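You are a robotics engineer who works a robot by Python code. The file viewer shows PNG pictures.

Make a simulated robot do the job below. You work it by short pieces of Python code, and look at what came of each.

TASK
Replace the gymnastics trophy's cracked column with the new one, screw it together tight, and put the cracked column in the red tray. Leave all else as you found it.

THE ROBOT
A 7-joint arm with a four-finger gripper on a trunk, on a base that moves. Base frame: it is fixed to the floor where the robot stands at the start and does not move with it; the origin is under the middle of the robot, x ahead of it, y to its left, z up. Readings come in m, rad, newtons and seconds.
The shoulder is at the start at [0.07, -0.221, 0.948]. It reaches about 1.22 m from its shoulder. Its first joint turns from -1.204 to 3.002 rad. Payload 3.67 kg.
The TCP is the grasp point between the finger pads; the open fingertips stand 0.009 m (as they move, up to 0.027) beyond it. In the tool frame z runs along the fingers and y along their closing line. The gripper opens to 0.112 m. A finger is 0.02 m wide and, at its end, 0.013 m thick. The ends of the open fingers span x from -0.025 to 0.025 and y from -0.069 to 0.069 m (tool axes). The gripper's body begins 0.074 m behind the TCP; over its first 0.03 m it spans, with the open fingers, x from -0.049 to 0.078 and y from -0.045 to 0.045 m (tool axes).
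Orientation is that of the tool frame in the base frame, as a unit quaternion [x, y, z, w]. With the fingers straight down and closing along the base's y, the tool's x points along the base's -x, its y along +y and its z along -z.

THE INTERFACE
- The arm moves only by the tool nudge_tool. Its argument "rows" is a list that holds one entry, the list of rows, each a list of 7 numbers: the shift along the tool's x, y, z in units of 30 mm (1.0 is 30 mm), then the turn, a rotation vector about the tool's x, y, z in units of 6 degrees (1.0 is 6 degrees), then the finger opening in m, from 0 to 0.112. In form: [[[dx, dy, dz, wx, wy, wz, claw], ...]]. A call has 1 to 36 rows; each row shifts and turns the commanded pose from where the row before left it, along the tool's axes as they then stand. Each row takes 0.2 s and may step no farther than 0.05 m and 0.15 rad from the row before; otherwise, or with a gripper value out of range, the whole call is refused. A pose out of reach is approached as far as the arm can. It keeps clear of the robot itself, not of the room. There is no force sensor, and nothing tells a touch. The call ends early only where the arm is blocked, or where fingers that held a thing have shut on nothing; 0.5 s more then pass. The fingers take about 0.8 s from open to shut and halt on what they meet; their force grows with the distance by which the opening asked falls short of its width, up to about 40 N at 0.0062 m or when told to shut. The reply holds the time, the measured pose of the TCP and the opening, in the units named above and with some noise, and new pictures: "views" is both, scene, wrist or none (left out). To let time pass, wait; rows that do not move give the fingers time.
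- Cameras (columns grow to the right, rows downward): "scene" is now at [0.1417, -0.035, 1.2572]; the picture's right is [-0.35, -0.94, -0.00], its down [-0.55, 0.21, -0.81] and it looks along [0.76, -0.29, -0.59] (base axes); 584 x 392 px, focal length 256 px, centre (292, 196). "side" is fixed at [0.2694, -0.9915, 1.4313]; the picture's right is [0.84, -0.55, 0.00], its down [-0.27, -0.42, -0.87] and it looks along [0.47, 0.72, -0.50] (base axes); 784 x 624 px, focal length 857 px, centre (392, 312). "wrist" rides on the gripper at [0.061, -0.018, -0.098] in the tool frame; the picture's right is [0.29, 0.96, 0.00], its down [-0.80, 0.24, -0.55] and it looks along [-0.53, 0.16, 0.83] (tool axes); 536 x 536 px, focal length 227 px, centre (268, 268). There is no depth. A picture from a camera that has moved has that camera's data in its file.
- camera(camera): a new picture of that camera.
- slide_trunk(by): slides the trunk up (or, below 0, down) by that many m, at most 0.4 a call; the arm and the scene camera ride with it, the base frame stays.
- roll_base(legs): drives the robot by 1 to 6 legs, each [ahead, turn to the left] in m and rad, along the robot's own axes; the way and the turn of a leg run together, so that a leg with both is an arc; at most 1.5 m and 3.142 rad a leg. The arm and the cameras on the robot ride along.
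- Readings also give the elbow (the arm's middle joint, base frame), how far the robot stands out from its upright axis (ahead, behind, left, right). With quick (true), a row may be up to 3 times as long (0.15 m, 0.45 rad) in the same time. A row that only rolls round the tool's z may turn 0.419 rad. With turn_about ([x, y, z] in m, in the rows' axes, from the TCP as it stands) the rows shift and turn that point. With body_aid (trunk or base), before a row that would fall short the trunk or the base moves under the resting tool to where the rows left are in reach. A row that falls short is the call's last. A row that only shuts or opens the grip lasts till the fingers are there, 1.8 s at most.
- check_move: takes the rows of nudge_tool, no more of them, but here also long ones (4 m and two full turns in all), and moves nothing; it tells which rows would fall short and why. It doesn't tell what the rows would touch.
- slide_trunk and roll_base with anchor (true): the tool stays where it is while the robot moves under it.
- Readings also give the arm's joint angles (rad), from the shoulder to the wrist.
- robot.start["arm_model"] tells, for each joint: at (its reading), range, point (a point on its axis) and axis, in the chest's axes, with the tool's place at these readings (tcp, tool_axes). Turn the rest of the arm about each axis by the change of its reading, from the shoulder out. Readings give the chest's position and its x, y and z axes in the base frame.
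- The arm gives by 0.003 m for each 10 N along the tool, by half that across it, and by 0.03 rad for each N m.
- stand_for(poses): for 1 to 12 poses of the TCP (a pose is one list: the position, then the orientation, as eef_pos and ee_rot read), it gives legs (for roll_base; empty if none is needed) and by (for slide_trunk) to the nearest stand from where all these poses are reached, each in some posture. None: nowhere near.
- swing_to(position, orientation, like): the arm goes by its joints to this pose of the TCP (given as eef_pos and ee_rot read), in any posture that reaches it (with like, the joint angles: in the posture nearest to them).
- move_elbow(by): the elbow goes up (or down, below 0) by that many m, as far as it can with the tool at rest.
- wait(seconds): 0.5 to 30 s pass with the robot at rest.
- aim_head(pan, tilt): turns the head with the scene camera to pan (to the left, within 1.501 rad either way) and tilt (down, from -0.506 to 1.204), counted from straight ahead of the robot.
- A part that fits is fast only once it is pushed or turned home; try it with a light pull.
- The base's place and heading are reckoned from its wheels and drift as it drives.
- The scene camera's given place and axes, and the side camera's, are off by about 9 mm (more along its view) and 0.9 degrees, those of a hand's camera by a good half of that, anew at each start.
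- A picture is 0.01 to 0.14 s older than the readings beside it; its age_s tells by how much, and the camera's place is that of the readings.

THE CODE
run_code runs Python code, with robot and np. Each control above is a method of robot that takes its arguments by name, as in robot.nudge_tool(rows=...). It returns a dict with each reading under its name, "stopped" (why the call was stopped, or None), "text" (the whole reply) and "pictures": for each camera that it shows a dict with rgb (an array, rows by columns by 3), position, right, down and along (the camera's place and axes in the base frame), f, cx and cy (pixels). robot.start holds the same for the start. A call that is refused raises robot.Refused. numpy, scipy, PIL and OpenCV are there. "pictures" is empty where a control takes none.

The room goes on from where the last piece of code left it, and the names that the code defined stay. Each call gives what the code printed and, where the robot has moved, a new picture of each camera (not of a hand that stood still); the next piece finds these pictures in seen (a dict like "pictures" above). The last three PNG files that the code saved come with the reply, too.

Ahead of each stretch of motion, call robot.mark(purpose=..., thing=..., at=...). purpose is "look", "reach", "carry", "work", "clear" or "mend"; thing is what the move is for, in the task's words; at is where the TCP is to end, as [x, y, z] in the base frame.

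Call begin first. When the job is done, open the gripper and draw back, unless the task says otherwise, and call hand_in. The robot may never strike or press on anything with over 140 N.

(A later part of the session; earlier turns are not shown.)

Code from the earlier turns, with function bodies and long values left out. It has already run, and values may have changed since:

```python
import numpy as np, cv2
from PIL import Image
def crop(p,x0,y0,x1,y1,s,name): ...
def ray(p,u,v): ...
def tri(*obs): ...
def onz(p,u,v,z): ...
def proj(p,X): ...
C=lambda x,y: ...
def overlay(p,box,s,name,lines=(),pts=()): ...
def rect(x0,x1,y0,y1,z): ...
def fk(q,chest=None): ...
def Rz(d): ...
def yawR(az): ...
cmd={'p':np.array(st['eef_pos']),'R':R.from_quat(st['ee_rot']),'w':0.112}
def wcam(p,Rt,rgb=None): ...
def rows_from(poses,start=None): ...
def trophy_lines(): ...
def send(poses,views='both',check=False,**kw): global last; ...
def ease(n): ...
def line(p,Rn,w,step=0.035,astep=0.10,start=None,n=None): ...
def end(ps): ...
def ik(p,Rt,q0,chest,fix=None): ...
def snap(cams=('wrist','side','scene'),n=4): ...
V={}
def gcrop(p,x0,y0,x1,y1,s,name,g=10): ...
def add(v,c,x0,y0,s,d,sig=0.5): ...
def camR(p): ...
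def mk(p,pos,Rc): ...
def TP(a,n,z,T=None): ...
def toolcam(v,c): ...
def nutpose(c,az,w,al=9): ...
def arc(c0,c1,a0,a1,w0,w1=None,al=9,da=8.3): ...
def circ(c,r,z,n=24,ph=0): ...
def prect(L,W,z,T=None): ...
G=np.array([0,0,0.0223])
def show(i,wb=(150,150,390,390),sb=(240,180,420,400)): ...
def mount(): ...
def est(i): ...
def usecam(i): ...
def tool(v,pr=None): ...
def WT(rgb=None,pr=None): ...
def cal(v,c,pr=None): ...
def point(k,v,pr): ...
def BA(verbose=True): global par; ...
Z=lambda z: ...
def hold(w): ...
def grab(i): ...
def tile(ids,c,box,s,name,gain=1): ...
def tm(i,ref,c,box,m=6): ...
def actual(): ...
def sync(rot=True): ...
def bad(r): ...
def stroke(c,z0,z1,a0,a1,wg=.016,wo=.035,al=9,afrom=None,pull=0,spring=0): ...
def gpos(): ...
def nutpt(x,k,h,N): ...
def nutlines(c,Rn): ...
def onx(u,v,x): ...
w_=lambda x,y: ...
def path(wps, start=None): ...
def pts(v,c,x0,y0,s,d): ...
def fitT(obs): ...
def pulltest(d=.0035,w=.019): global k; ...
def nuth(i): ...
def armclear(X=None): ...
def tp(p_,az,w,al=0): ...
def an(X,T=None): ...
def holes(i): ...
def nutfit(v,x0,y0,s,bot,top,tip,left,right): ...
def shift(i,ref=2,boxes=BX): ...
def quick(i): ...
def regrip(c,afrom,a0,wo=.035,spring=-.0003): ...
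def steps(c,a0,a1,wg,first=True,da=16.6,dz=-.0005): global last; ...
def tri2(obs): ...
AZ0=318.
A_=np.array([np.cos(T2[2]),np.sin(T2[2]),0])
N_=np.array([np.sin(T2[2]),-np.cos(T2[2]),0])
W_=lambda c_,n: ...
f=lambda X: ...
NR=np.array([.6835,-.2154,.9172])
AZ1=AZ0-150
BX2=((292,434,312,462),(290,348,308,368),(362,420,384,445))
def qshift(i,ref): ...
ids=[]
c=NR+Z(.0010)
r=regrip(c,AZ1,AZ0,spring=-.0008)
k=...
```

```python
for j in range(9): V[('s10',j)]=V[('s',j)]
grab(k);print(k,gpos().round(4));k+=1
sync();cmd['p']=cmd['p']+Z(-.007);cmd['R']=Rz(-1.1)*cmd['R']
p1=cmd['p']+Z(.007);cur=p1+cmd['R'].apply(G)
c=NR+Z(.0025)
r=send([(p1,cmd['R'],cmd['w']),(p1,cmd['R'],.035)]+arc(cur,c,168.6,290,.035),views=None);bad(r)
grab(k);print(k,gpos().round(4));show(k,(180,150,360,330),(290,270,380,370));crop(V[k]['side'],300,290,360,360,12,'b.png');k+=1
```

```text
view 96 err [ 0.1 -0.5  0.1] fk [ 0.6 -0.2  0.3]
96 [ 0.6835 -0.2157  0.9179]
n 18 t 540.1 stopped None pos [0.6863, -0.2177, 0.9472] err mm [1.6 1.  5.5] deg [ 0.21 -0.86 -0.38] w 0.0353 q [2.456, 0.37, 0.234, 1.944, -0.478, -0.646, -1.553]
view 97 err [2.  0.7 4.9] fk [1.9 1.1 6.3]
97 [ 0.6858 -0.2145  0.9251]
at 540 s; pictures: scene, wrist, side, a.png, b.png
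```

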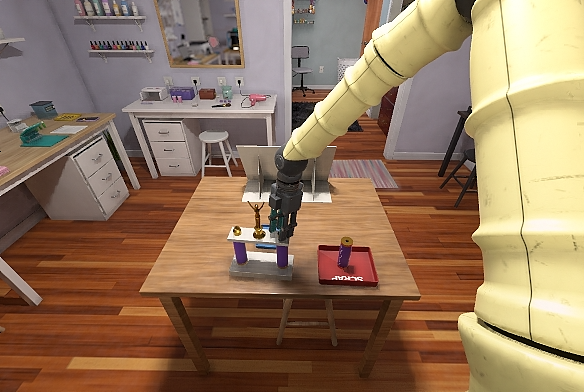

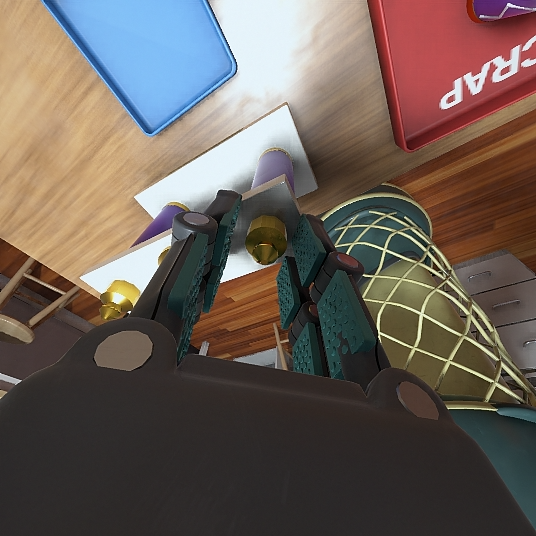

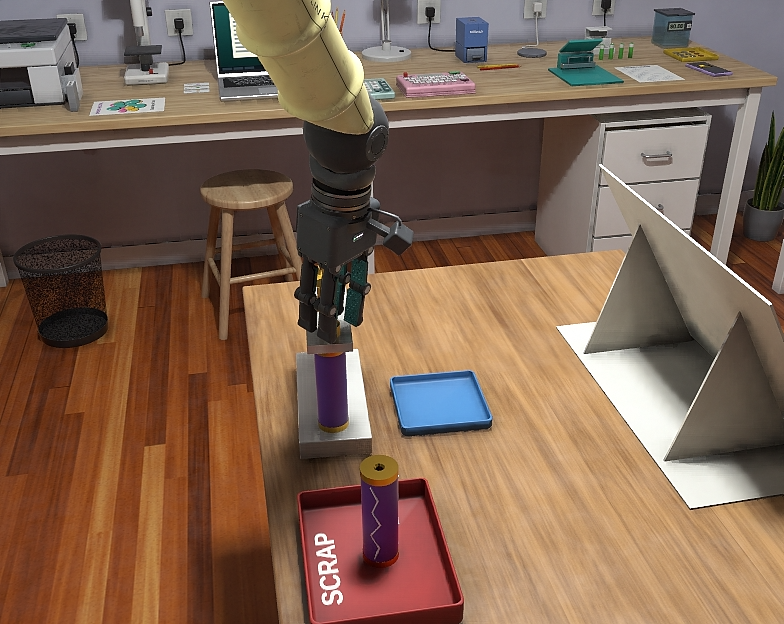

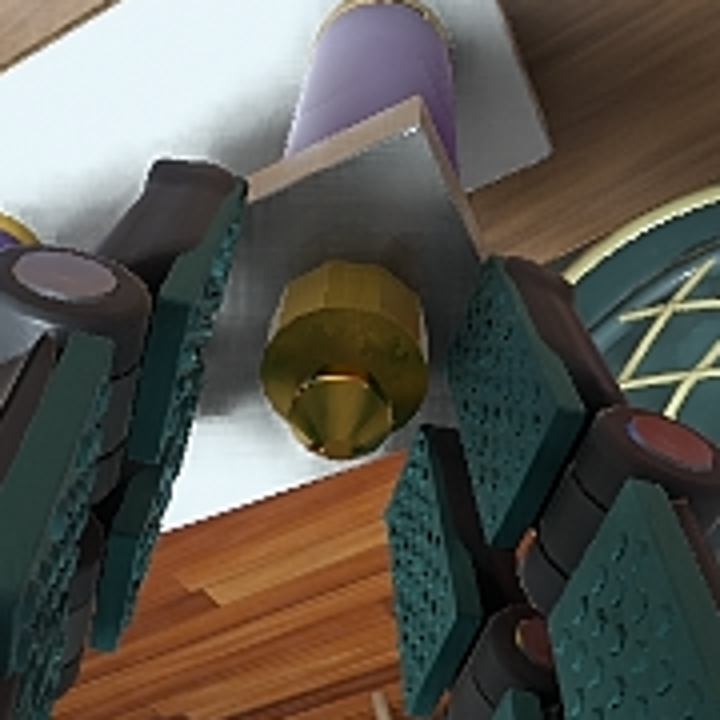

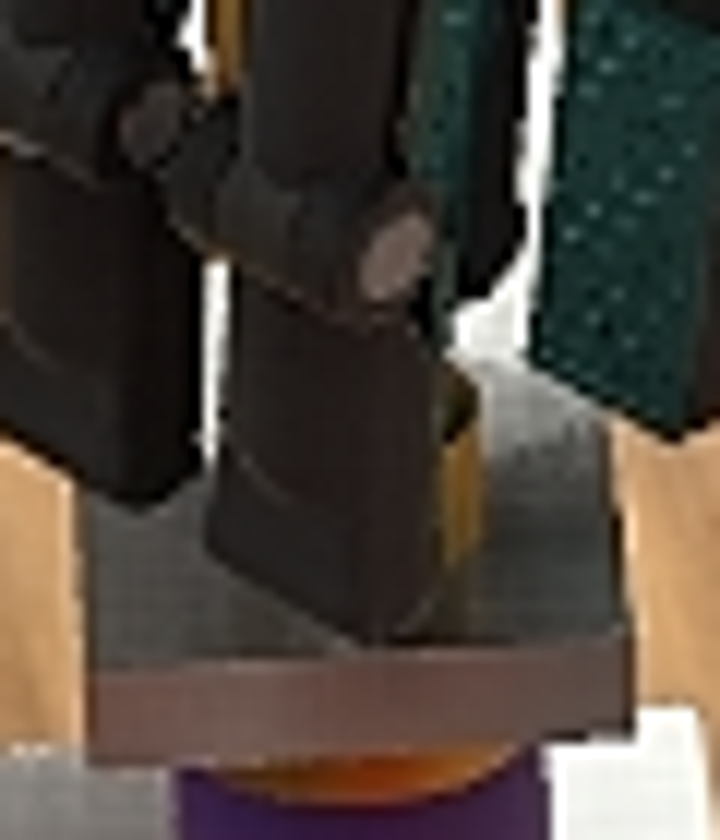

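```python
w=cal(97,'wrist')
a1=onz(w,180+345/4,150+381/4,.9211);a2=onz(w,180+339/4,150+450/4,.9404)
t_,R_=tool(97);print(a1,a2,(t_+R_.apply(G)).round(4))
c=np.array([.6833,-.2155,.9186])
if np.linalg.norm((a1+a2)[:2]/2-c[:2])<.002:
    a_,j_=steps(c,290,223.6,.013,dz=0)
    print(gpos().round(4))
    for j in range(j_): V[('s11',j)]=V[('s',j)]
    tile([('s',j) for j in range(j_)],'wrist',(240,212,284,276),8,'a.png',2.0)
```

```text
[ 0.6818 -0.2141  0.9211] [ 0.6828 -0.2161  0.9404] [ 0.6859 -0.2146  0.9246]
273.4 base (0.0, 0.0, 0.99) yaw err 1.24 w 0.0235 nut (0.0, 0.0, 1.0)
256.8 base (0.0, -0.25, 0.99) yaw err 0.48 w 0.0235 nut (0.1, 0.2, 0.78)
240.2 base (-0.25, -0.25, 0.99) yaw err 0.54 w 0.0235 nut (0.3, -0.1, 0.85)
223.6 base (-0.5, -0.25, 0.99) yaw err 0.65 w 0.024 nut (0.1, 0.1, 0.83)
[ 0.6824 -0.2152  0.9187]
at 544 s; pictures: scene, wrist, side, a.png
```

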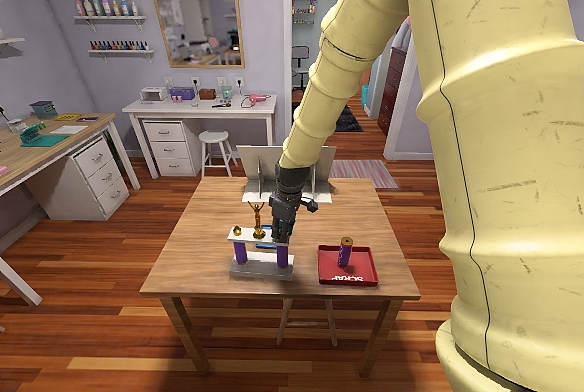

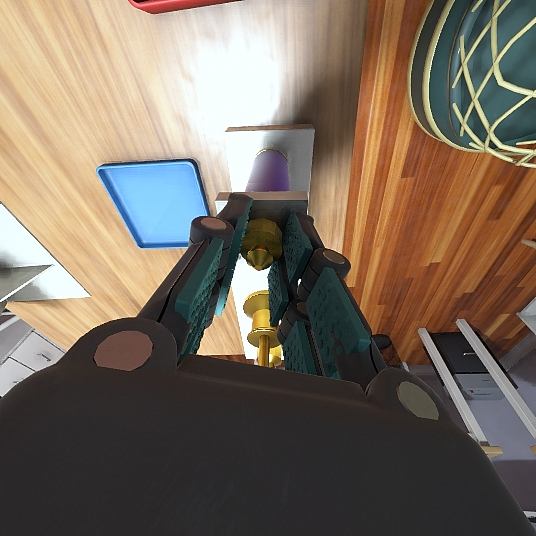

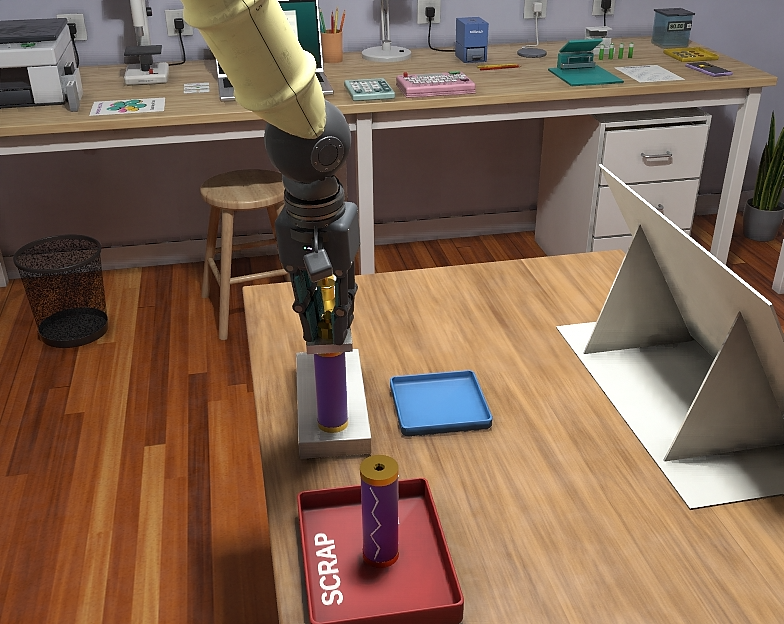

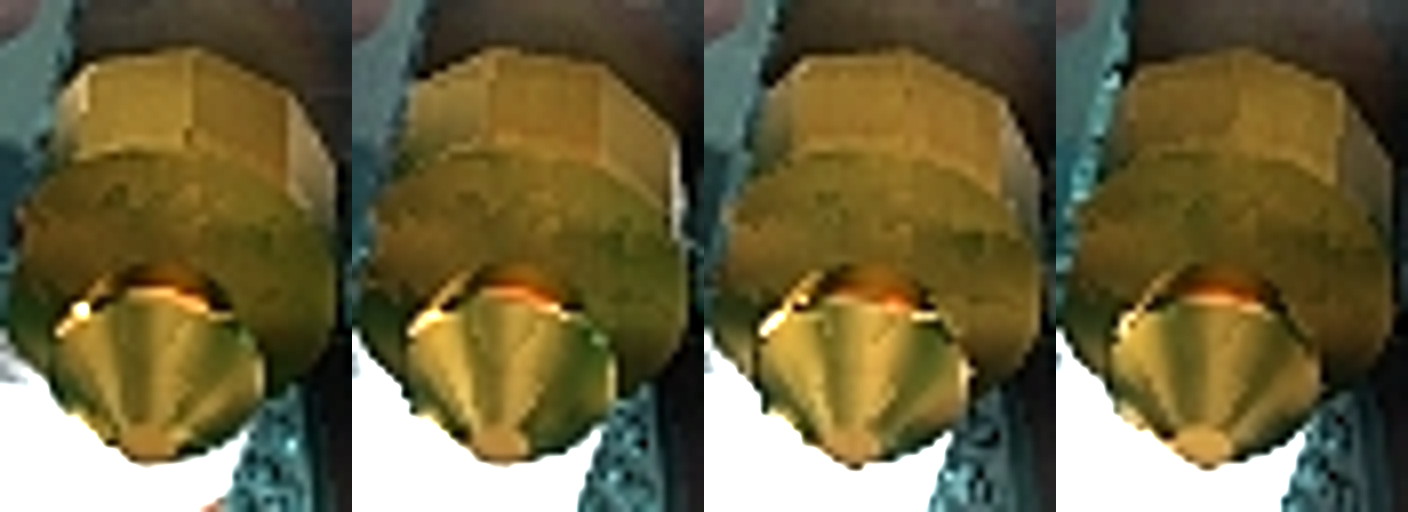

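```python
a_,j_=steps(c,223.6,173.8,.013,first=False,dz=0)
print(gpos().round(4))
for j in range(j_): V[('s12',j)]=V[('s',j)]
tile(['r']+[('s',j) for j in range(j_)],'wrist',(240,212,284,276),8,'a.png',2.0)
```

```text
207.0 base (-0.5, 0.0, 0.99) yaw err 1.22 w 0.024 nut (0.0, 0.0, 1.0)
190.4 base (-0.75, -0.25, 0.96) yaw err 0.63 w 0.0231 nut (-0.6, -0.4, 0.78)
173.8 base (-2.0, -0.5, 0.96) yaw err 0.79 w 0.024 nut (-0.1, 0.0, 0.79)
[ 0.681  -0.2147  0.9184]
at 546 s; pictures: scene, wrist, side, a.png
```

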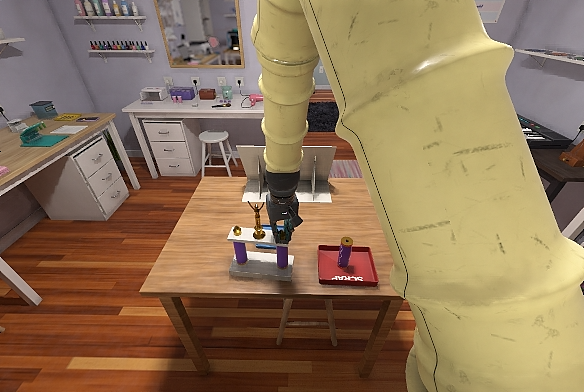

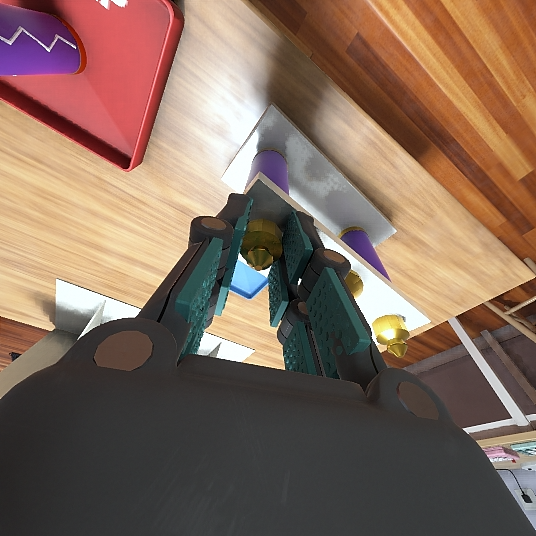

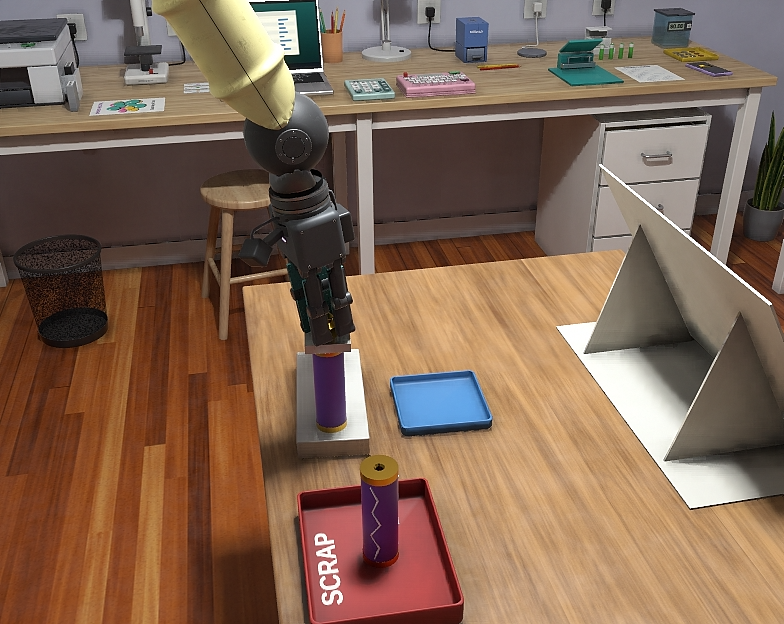

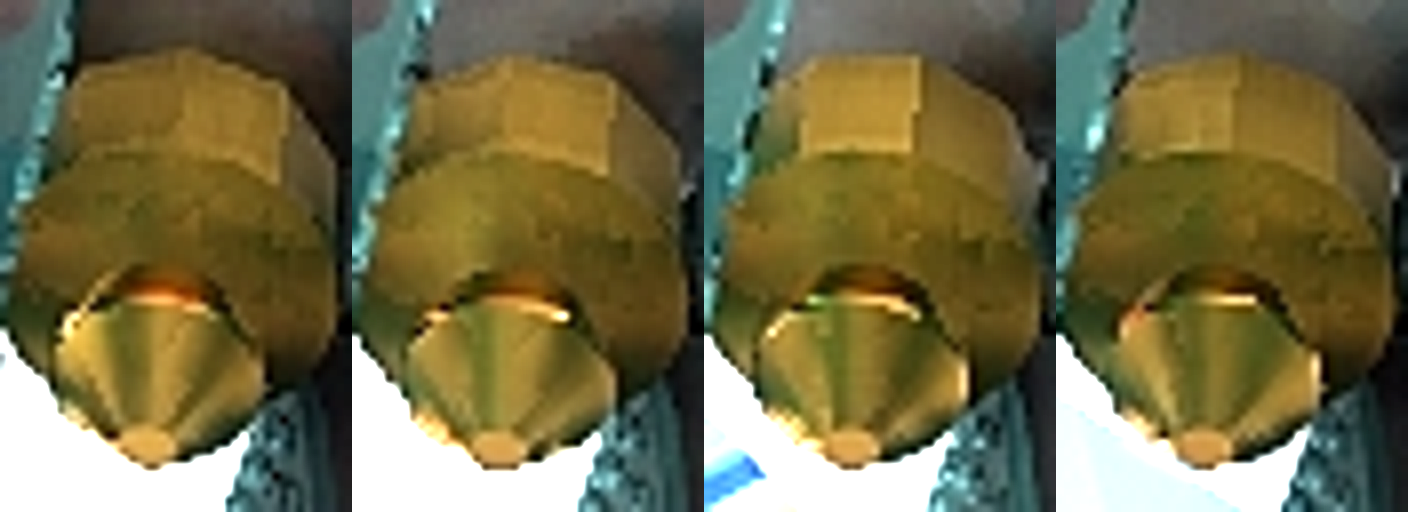

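```python
def azof(Rt): x=Rt.apply([1,0,0]);return np.degrees(np.arctan2(x[1],x[0]))%360
for i in sorted([i for i in V if isinstance(i,int)]):
    try:
        t_,R_=tool(i);print(i,(t_+R_.apply(G)).round(4),round(azof(R_),1),V[i].get('w'),V[i].get('cmd',{}).get('w'))
    except Exception as e: print(i,'-')
print([i for i in V if not isinstance(i,int)])
```

```text
0 [ 0.427  -0.5968  1.0111] 180.0 0.112 None
1 [ 0.5167 -0.4723  1.0025] 175.7 0.1021 None
2 [ 0.6356 -0.3042  0.9963] 169.8 0.1021 None
3 [ 0.6935 -0.2205  0.9532] 174.8 0.0456 0.046
4 [ 0.6932 -0.2189  0.9177] 174.8 0.0379 0.036
5 [ 0.6923 -0.2201  0.9191] 200.1 0.0237 0.016
6 [ 0.6932 -0.2198  0.919 ] 321.6 0.0237 0.016
7 [ 0.6934 -0.2206  0.9192] 321.7 0.0237 0.016
8 [ 0.6933 -0.2198  0.9191] 321.7 0.0243 0.016
9 [ 0.692 -0.221  0.919] 321.9 0.024 0.016
10 [ 0.6933 -0.222   0.9192] 321.5 0.0245 0.016
11 [ 0.6919 -0.2214  0.9191] 321.8 0.0241 0.016
12 [ 0.6918 -0.2213  0.9191] 321.8 0.0241 0.016
13 [ 0.6942 -0.2215  0.922 ] 322.2 0.0236 0.016
14 [ 0.6944 -0.2226  0.9215] 322.3 0.0239 0.016
15 [ 0.693  -0.2225  0.9231] 322.1 0.0233 0.016
16 [ 0.6928 -0.2231  0.9254] 322.5 0.0238 0.016
17 [ 0.693  -0.2234  0.9476] 322.1 0.0139 0.016
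18 [ 0.693  -0.2234  0.9476] 322.1 0.0139 0.016
19 [ 0.6898 -0.2224  0.9231] 339.9 0.0378 0.038
20 [ 0.69   -0.2228  0.933 ] 340.2 0.0239 0.02
21 [ 0.7633 -0.3411  0.7598] 330.1 0.0238 0.02
22 [ 0.7754 -0.2993  1.1065] 334.7 0.0445 0.046
23 [ 0.7593 -0.0682  1.0768] 353.2 0.0445 0.045
24 [ 0.7459 -0.0886  0.9393] 353.0 0.0383 0.038
25 [ 0.7458 -0.0919  0.9193] 142.8 0.0239 0.016
26 [ 0.7445 -0.0929  0.9182] 142.4 0.0237 0.019
27 [ 0.7445 -0.0933  0.9185] 142.3 0.0235 0.019
28 [ 0.7449 -0.0926  0.9188] 142.6 0.0235 0.019
29 [ 0.7456 -0.0921  0.9183] 142.6 0.0237 0.019
30 [ 0.7461 -0.0919  0.9178] 142.1 0.0235 0.019
31 [ 0.7458 -0.0927  0.9185] 142.6 0.0237 0.019
32 [ 0.745  -0.0916  0.9195] 142.8 0.0234 0.019
33 [ 0.7451 -0.0918  0.9188] 142.4 0.0241 0.019
34 [ 0.745  -0.0919  0.9188] 142.6 0.0241 0.019
35 [ 0.7444 -0.0921  0.9188] 142.3 0.0239 0.019
36 [ 0.745  -0.0914  0.9183] 142.4 0.0239 0.019
37 [ 0.7443 -0.0912  0.9192] 143.2 0.0242 0.018
38 [ 0.7441 -0.0911  0.924 ] 143.0 0.0242 0.018
39 [0.7989 0.0101 0.7571] 142.8 0.0242 0.018
40 [ 0.7532 -0.0723  0.937 ] 68.2 0.074 0.07500000000000001
41 [ 0.747  -0.0867  0.9012] 67.4 0.0537 0.044
42 [ 0.7468 -0.0865  0.9119] 67.5 0.0537 0.044
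43 [0.9248 0.0176 0.7545] 67.5 0.0537 0.044
44 [ 0.6925 -0.222   0.9216] 157.7 0.0656 0.064
45 [ 0.6921 -0.2208  0.8655] 157.6 0.0348 0.032
46 [ 0.6906 -0.22    1.0181] 157.7 0.0348 0.032
47 [ 0.6253 -0.4183  0.8406] 157.6 0.0348 0.032
48 [ 0.8384 -0.2304  0.9321] 157.6 0.0641 0.064
49 [ 0.8379 -0.232   0.8415] 157.9 0.0351 0.031
50 [ 0.691  -0.2199  1.0132] 157.4 0.0351 0.031
51 [ 0.6926 -0.2216  0.9983] 157.4 0.0351 0.031
52 [ 0.692  -0.2203  0.8657] 157.3 0.0351 0.031
53 [0.9265 0.0236 0.7788] 67.7 0.0713 0.07
54 [0.9254 0.0186 0.7552] 67.2 0.0543 0.044
55 [ 0.7487 -0.0877  0.9257] 67.7 0.0541 0.044
56 [ 0.7472 -0.0859  0.9229] 67.7 0.0541 0.044
57 [ 0.7472 -0.0861  0.9151] 67.7 0.0541 0.044
58 [ 0.7477 -0.0862  0.9022] 67.7 0.0541 0.044
59 [0.7977 0.0105 0.7839] 142.9 0.0388 0.04
60 [0.7982 0.011  0.7595] 143.0 0.0242 0.019
61 [ 0.746 -0.092  0.929] 143.0 0.0242 0.019
62 [ 0.7448 -0.0913  0.9235] 143.0 0.0242 0.019
63 [ 0.7451 -0.0924  0.9226] 353.1 0.0242 0.019
64 [ 0.7453 -0.0925  0.9227] 353.2 0.0242 0.019
65 [ 0.7469 -0.0916  0.9191] 352.8 0.025 0.019
66 [ 0.7464 -0.0926  0.9191] 353.1 0.0243 0.019
67 [ 0.7462 -0.0919  0.9197] 353.1 0.0235 0.019
68 [ 0.7461 -0.0918  0.9188] 353.1 0.0239 0.019
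69 [ 0.7452 -0.092   0.9191] 353.3 0.024 0.019
70 [ 0.7457 -0.092   0.9185] 353.1 0.0239 0.019
71 [ 0.7464 -0.0923  0.9179] 353.1 0.024 0.019
72 [ 0.7449 -0.092   0.9189] 353.2 0.024 0.019
73 [ 0.7457 -0.0914  0.9193] 354.6 0.0235 0.019
74 [ 0.7462 -0.0914  0.9181] 11.6 0.0239 0.013
75 [ 0.7446 -0.0913  0.9179] 355.3 0.0239 0.013
76 [ 0.7452 -0.0907  0.9182] 28.4 0.024 0.013
77 [ 0.7452 -0.0907  0.9182] 28.4 0.024 0.013
78 [ 0.7453 -0.0892  0.9178] 355.7 0.0236 0.013
79 [ 0.7656 -0.0692  1.0795] 351.9 0.0359 0.035
80 [ 0.774  -0.3287  1.067 ] 318.1 0.0359 0.035
81 [ 0.7623 -0.3414  0.7841] 318.1 0.0359 0.035
82 [ 0.7639 -0.3414  0.7591] 318.0 0.0239 0.019
83 [ 0.6845 -0.215   0.9312] 318.0 0.0239 0.019
84 [ 0.6835 -0.2165  0.9228] 318.1 0.0239 0.019
85 [ 0.6832 -0.2161  0.9224] 168.2 0.0239 0.019
86 [ 0.6828 -0.2158  0.9231] 167.9 0.0239 0.019
87 [ 0.6836 -0.2162  0.92  ] 167.7 0.0235 0.019
88 [ 0.6843 -0.2155  0.9206] 167.9 0.0235 0.019
89 [ 0.6832 -0.2164  0.9192] 168.2 0.0238 0.019
90 [ 0.6834 -0.2163  0.9197] 167.8 0.0235 0.019
91 [ 0.684  -0.2162  0.9191] 168.2 0.0237 0.019
92 [ 0.6847 -0.2167  0.9187] 168.0 0.0239 0.019
93 [ 0.6848 -0.2172  0.9187] 168.4 0.0235 0.019
94 [ 0.684  -0.2161  0.9187] 168.9 0.0237 0.019
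95 [ 0.6828 -0.2164  0.9179] 317.1 0.0352 0.035
96 [ 0.6833 -0.2158  0.9179] 170.1 0.0236 0.016
97 [ 0.6859 -0.2146  0.9246] 289.8 0.0353 0.035
['r', ('s', 0), ('s', 1), ('s', 2), ('s', 3), ('s', 4), ('s', 5), ('s', 6), ('s', 7), ('s', 8), ('s10', 0), ('s10', 1), ('s10', 2), ('s10', 3), ('s10', 4), ('s10', 5), ('s10', 6), ('s10', 7), ('s10', 8), ('s11', 0), ('s11', 1), ('s11', 2), ('s11', 3), ('s12', 0), ('s12', 1), ('s12', 2)]
at 546 s; pictures: none, as the robot has not moved
```

```python
def sheet(rows,name,box=(240,212,286,242),s=7):
    n=max(len(r_) for r_ in rows);W=(box[2]-box[0])*s;H=(box[3]-box[1])*s
    out=np.zeros((H*len(rows),W*n,3),np.uint8)
    for a,r_ in enumerate(rows):
        for b,i in enumerate(r_):
            im=np.clip(np.array(Image.fromarray(V[i]['wrist']['rgb']).crop(box).resize((W,H),Image.BICUBIC)).astype(float)*2.1,0,255).astype(np.uint8)
            cv2.putText(im,str(i),(4,20),0,.7,(255,255,255),2);out[a*H:(a+1)*H,b*W:(b+1)*W]=im
    Image.fromarray(out).save(name)
sheet([[4,5,6,7],[8,9,10,11],[12,13,14,15]],'a.png')
sheet([[24,25,26,27],[28,29,30,31],[32,33,34,35],[36,37,38,39]],'b.png')
sheet([[62,63,64,65],[66,67,68,69],[70,71,72,73],[74,75,76,78]],'c.png')
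```

```text
at 546 s; pictures: a.png, b.png, c.png
```

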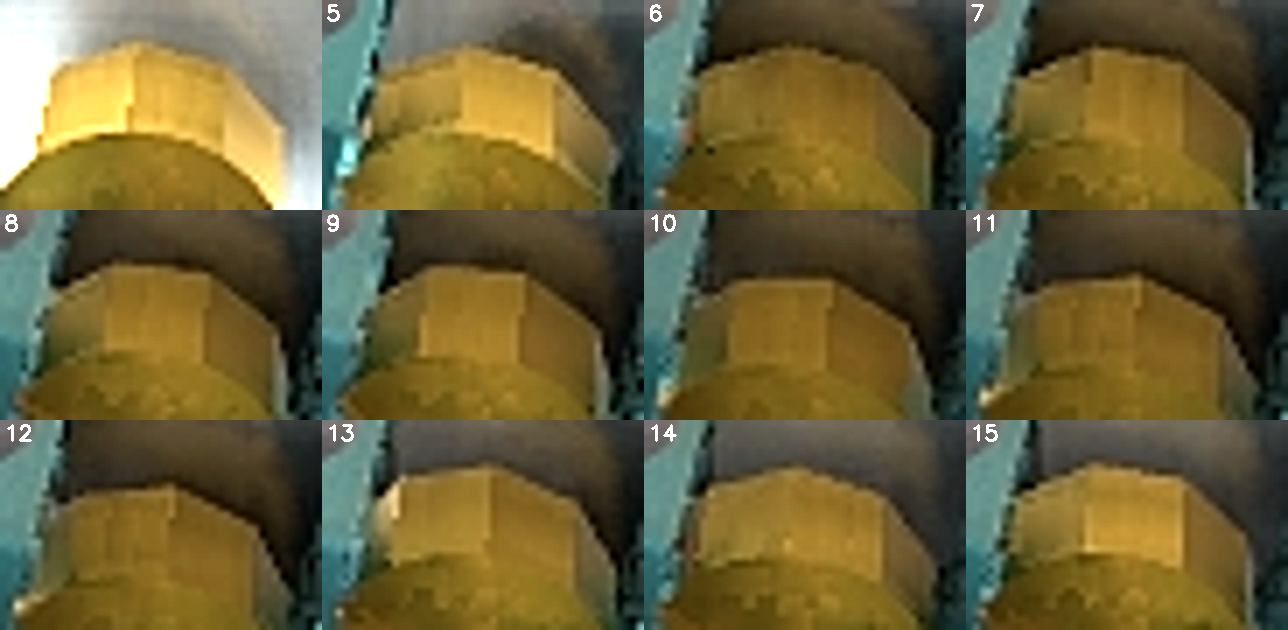

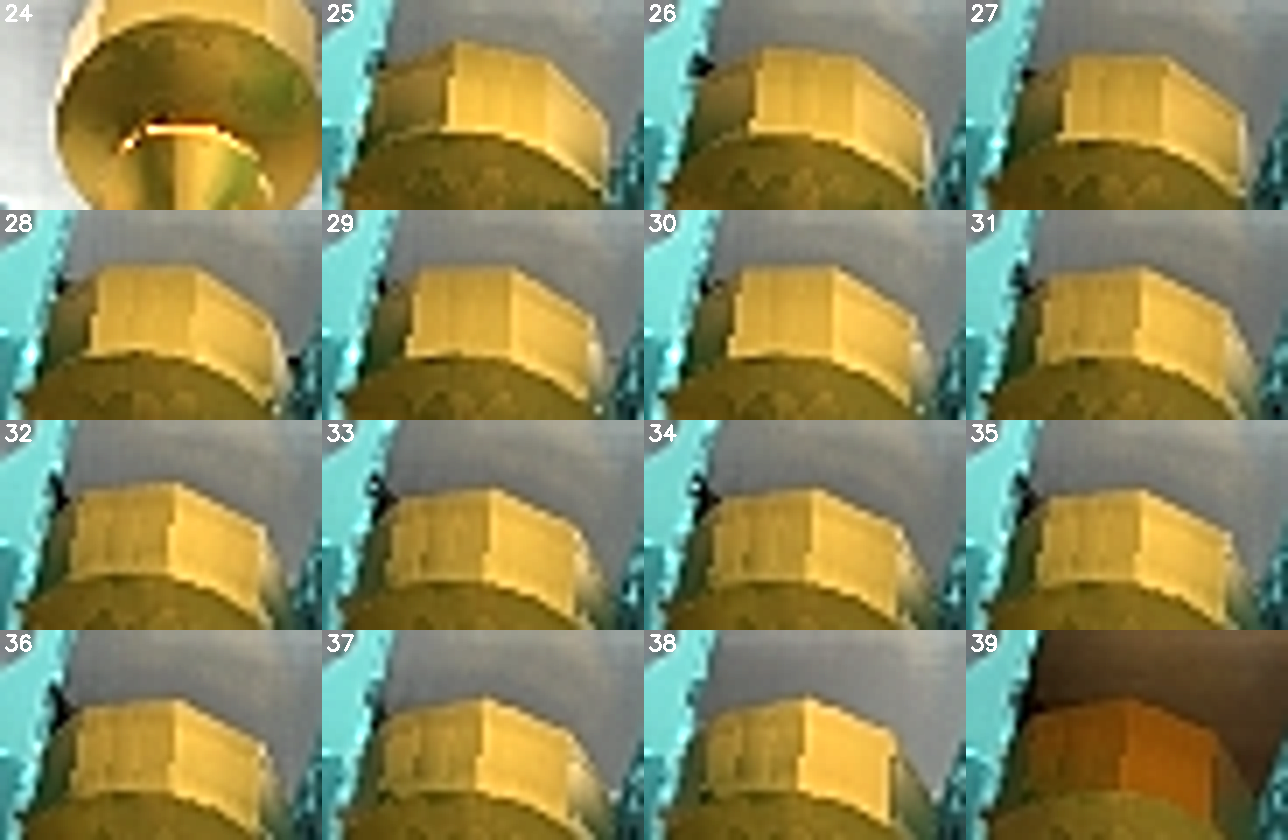

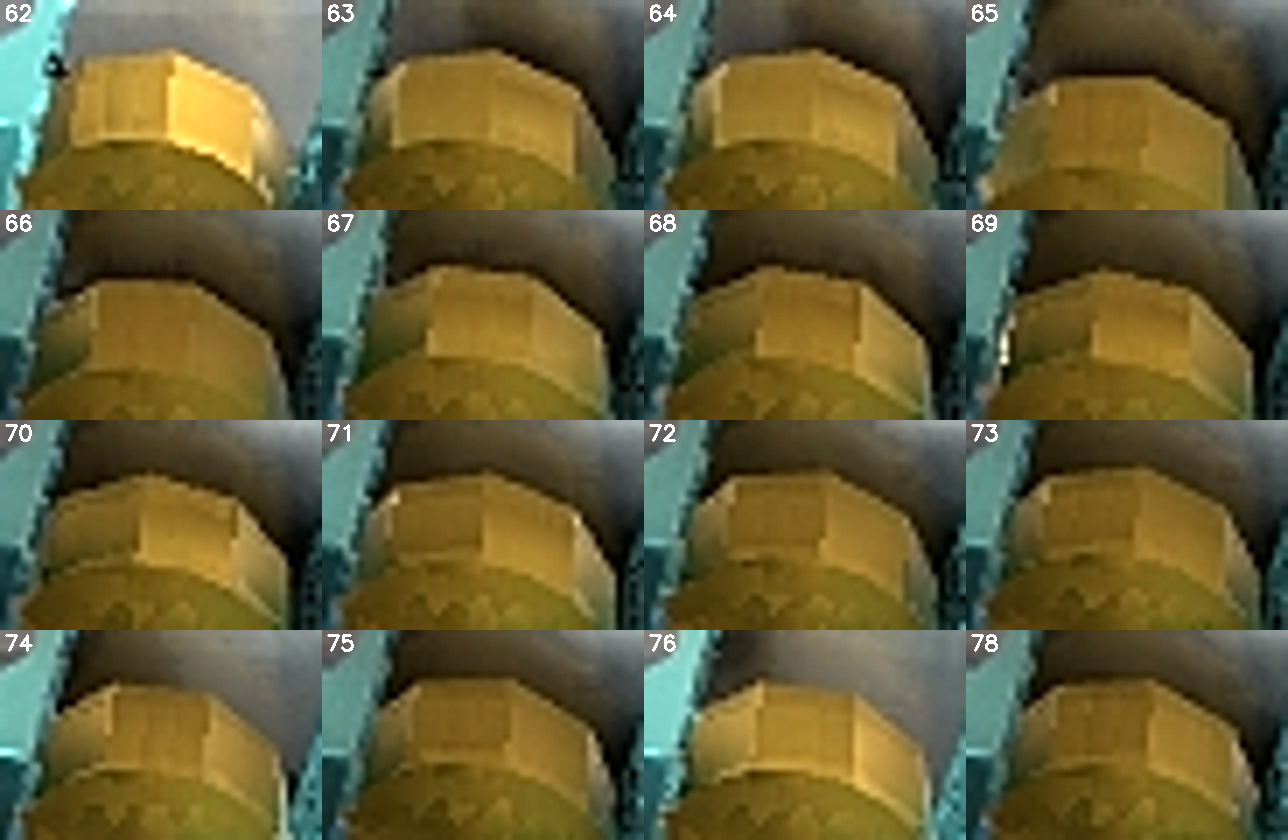

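```python
grab(k);kk=k;k+=1
fin=np.array([0.61,-0.275,1.10])
robot.mark(purpose="clear",thing="right finial nut of the trophy",at=[float(x) for x in fin])
p0=cmd['p'].copy();R0=cmd['R']
ps=[hold(.036)]
ps+=path([(p0+Z(.033)-.001*A_,R0,.038,3),(p0+Z(.075)-.022*A_-.008*N_,R0,.05,2),(fin,R0,.09,4)],start=end(ps))
r=send(ps,check=True)
if 'every row' in r['text']:
    r=send(ps,views=None);bad(r)
    grab(k);print(k)
    crop(V[k]['side'],270,180,510,624,2.6,'a.png');crop(V[k]['scene'],210,190,390,300,7,'b.png');Image.fromarray(V[k]['wrist']['rgb']).resize((1072,1072),Image.BICUBIC).save('c.png');k+=1
```

```text
view 98 err [-1.9  0.8 -0.3] fk [-2.2  0.5  0. ]
max step 0.032 rot 0.0
every row is in reach
n 10 t 548.5 stopped None pos [0.6096, -0.275, 1.1002] err mm [-0.4  0.   0.2] deg [ 0.14 -0.2  -0.11] w 0.0901 q [2.869, -0.106, -0.176, 2.183, 0.291, -0.562, -0.255]
view 99 err [-0.2  0.8 -0.5] fk [-1.   0.5  0.6]
99
at 548 s; pictures: scene, wrist, side, a.png, b.png, c.png
```

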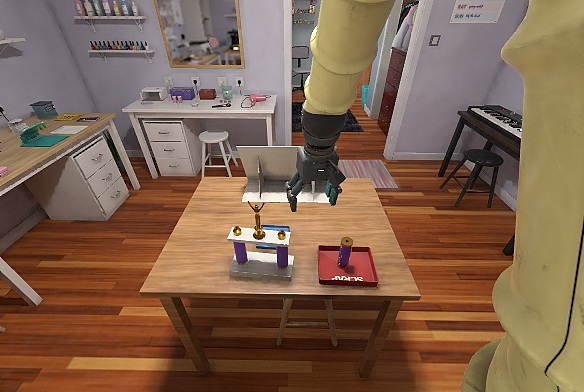

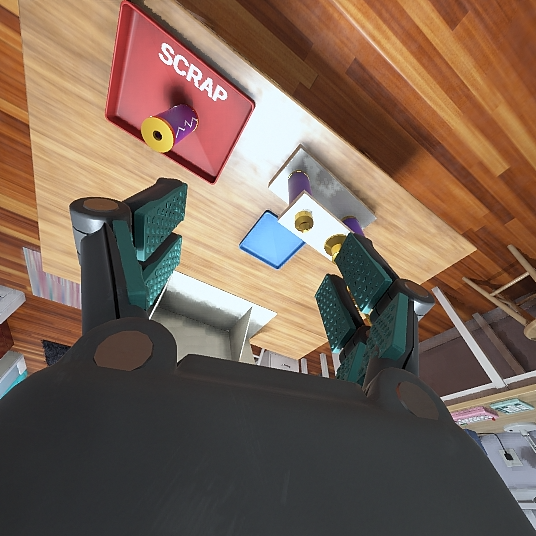

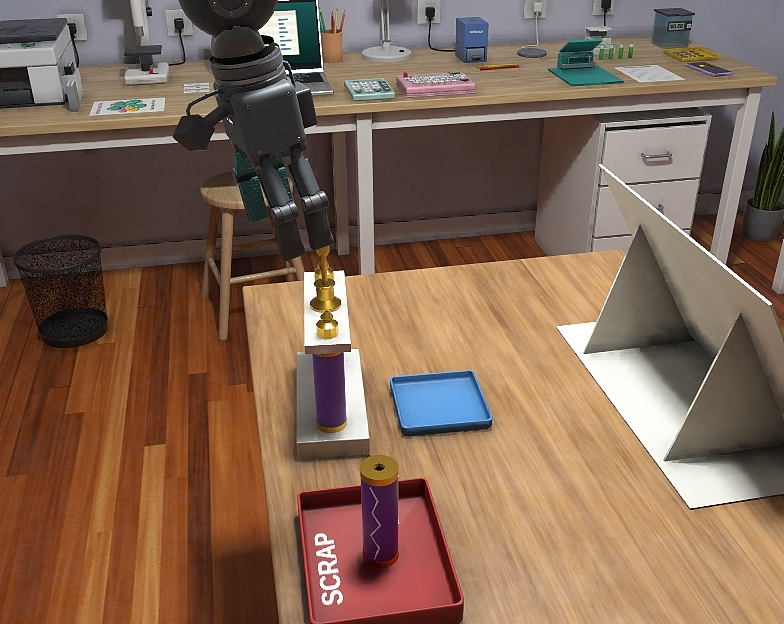

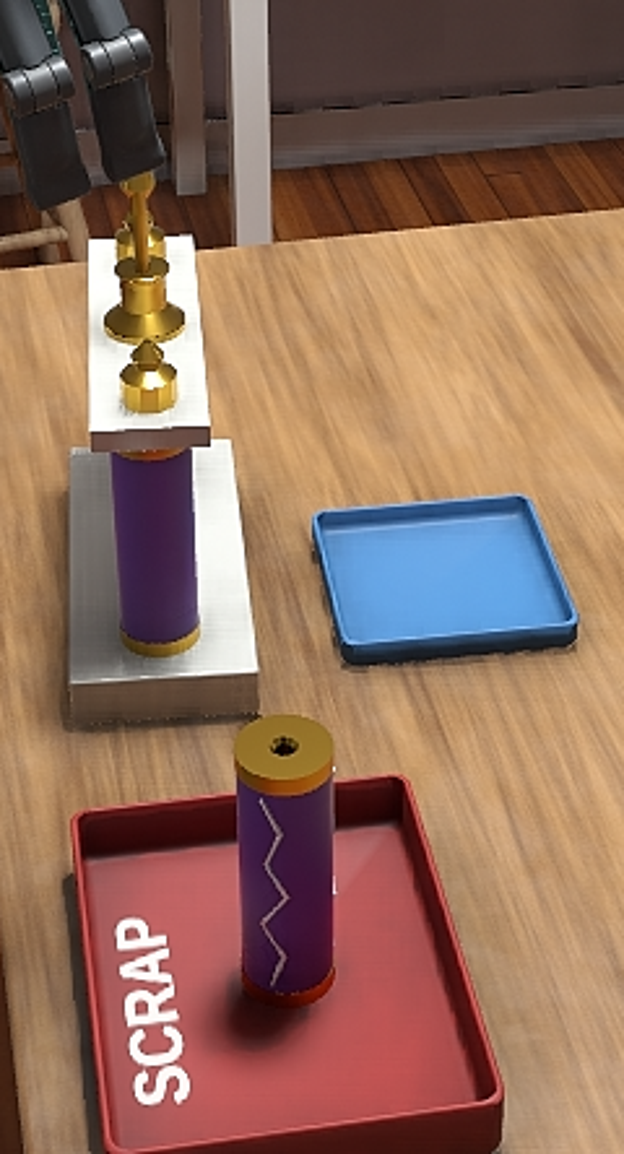

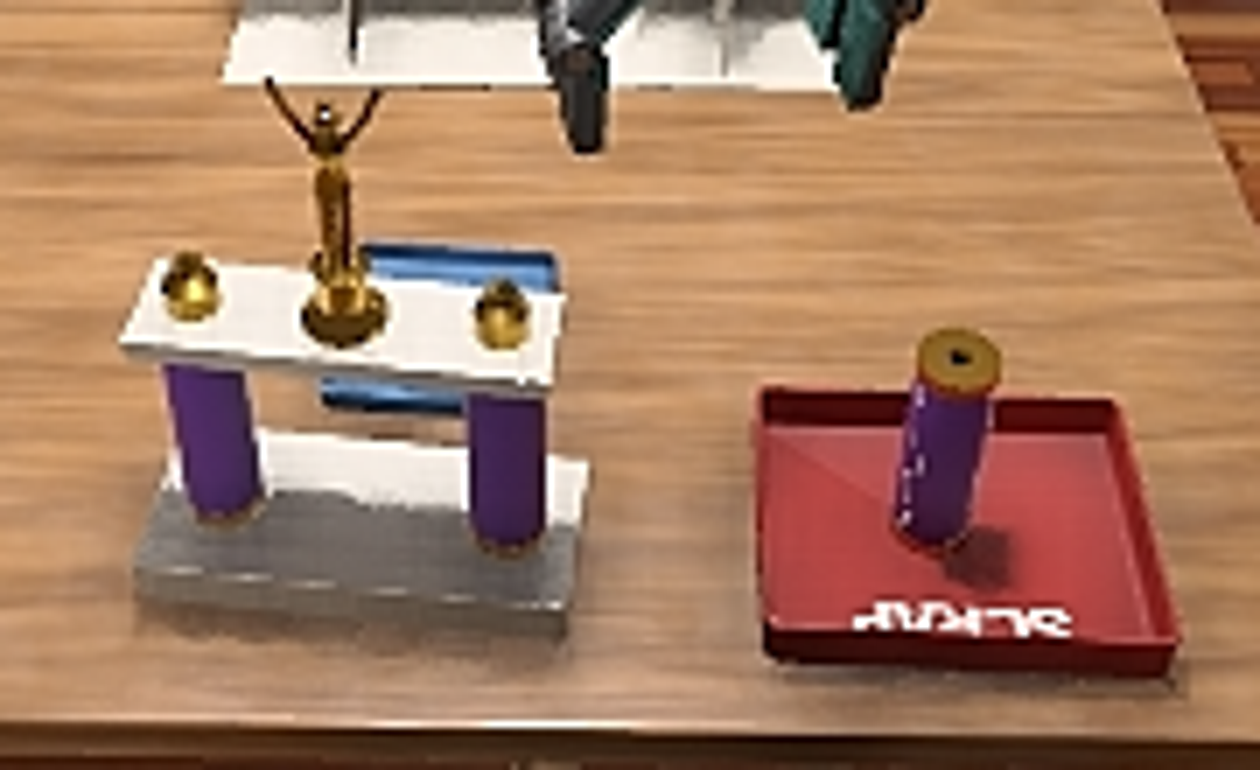

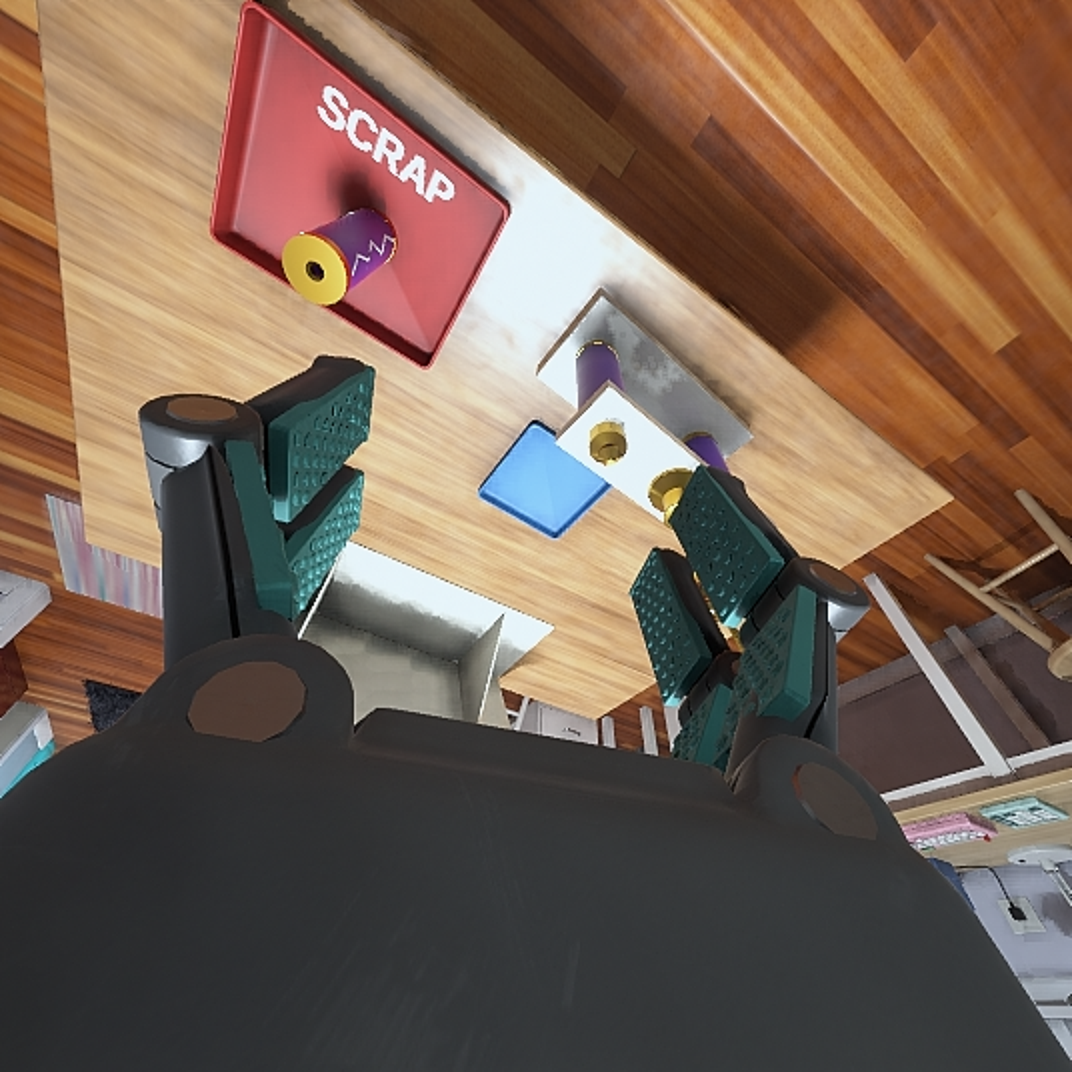

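```python
tile([0,99],'side',(295,255,375,365),8,'a.png',1.0)
Image.fromarray(np.hstack([V[0]['side']['rgb'],V[99]['side']['rgb']])).save('b.png')
for nm,b in[('nut',(326,312,352,340)),('nut top',(330,308,348,324)),('figure foot',(316,280,350,308)),('plate edge L',(311,339,325,356)),('plate edge R',(354,336,368,354)),('left nut',(314,262,324,280))]:
    print(nm,tm(99,0,'side',b,16))
```

```text
nut (-10.9, 1.1, 0.96)
nut top (-10.8, 1.1, 0.89)
figure foot (-5.4, 0.3, 0.93)
plate edge L (-13.6, 0.0, 0.87)
plate edge R (-12.8, 1.8, 0.79)
left nut (-2.3, -0.5, 0.63)
at 548 s; pictures: a.png, b.png
```

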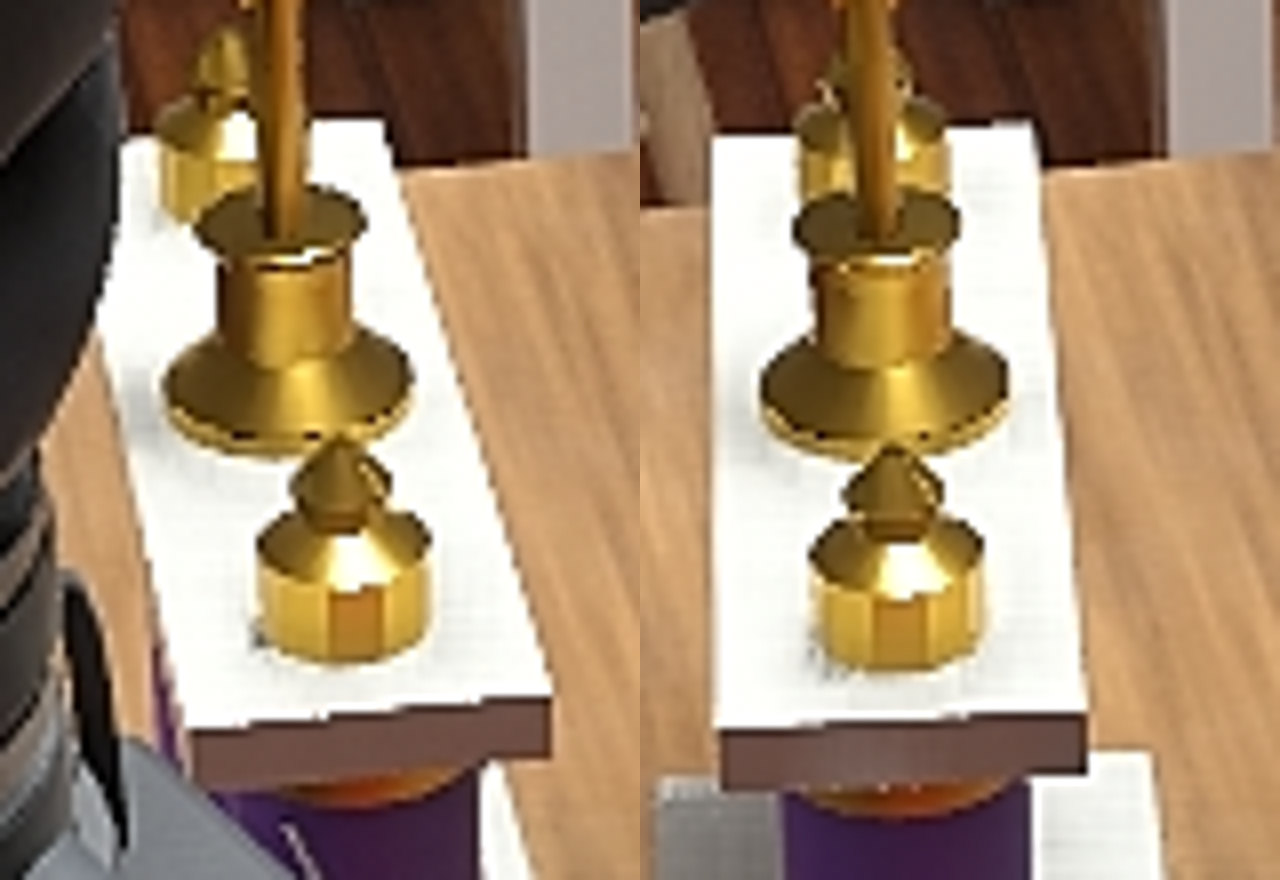

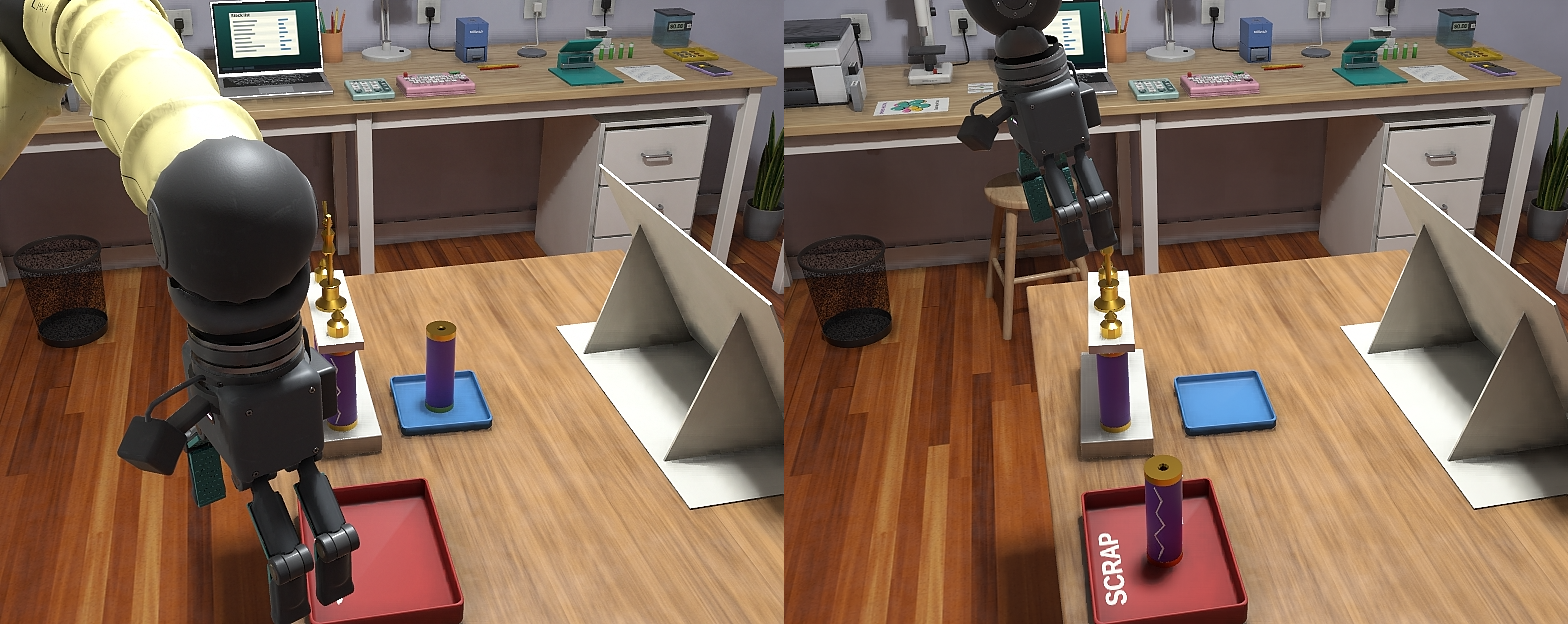

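Request:
hand_in()

```text
Handed in.
```

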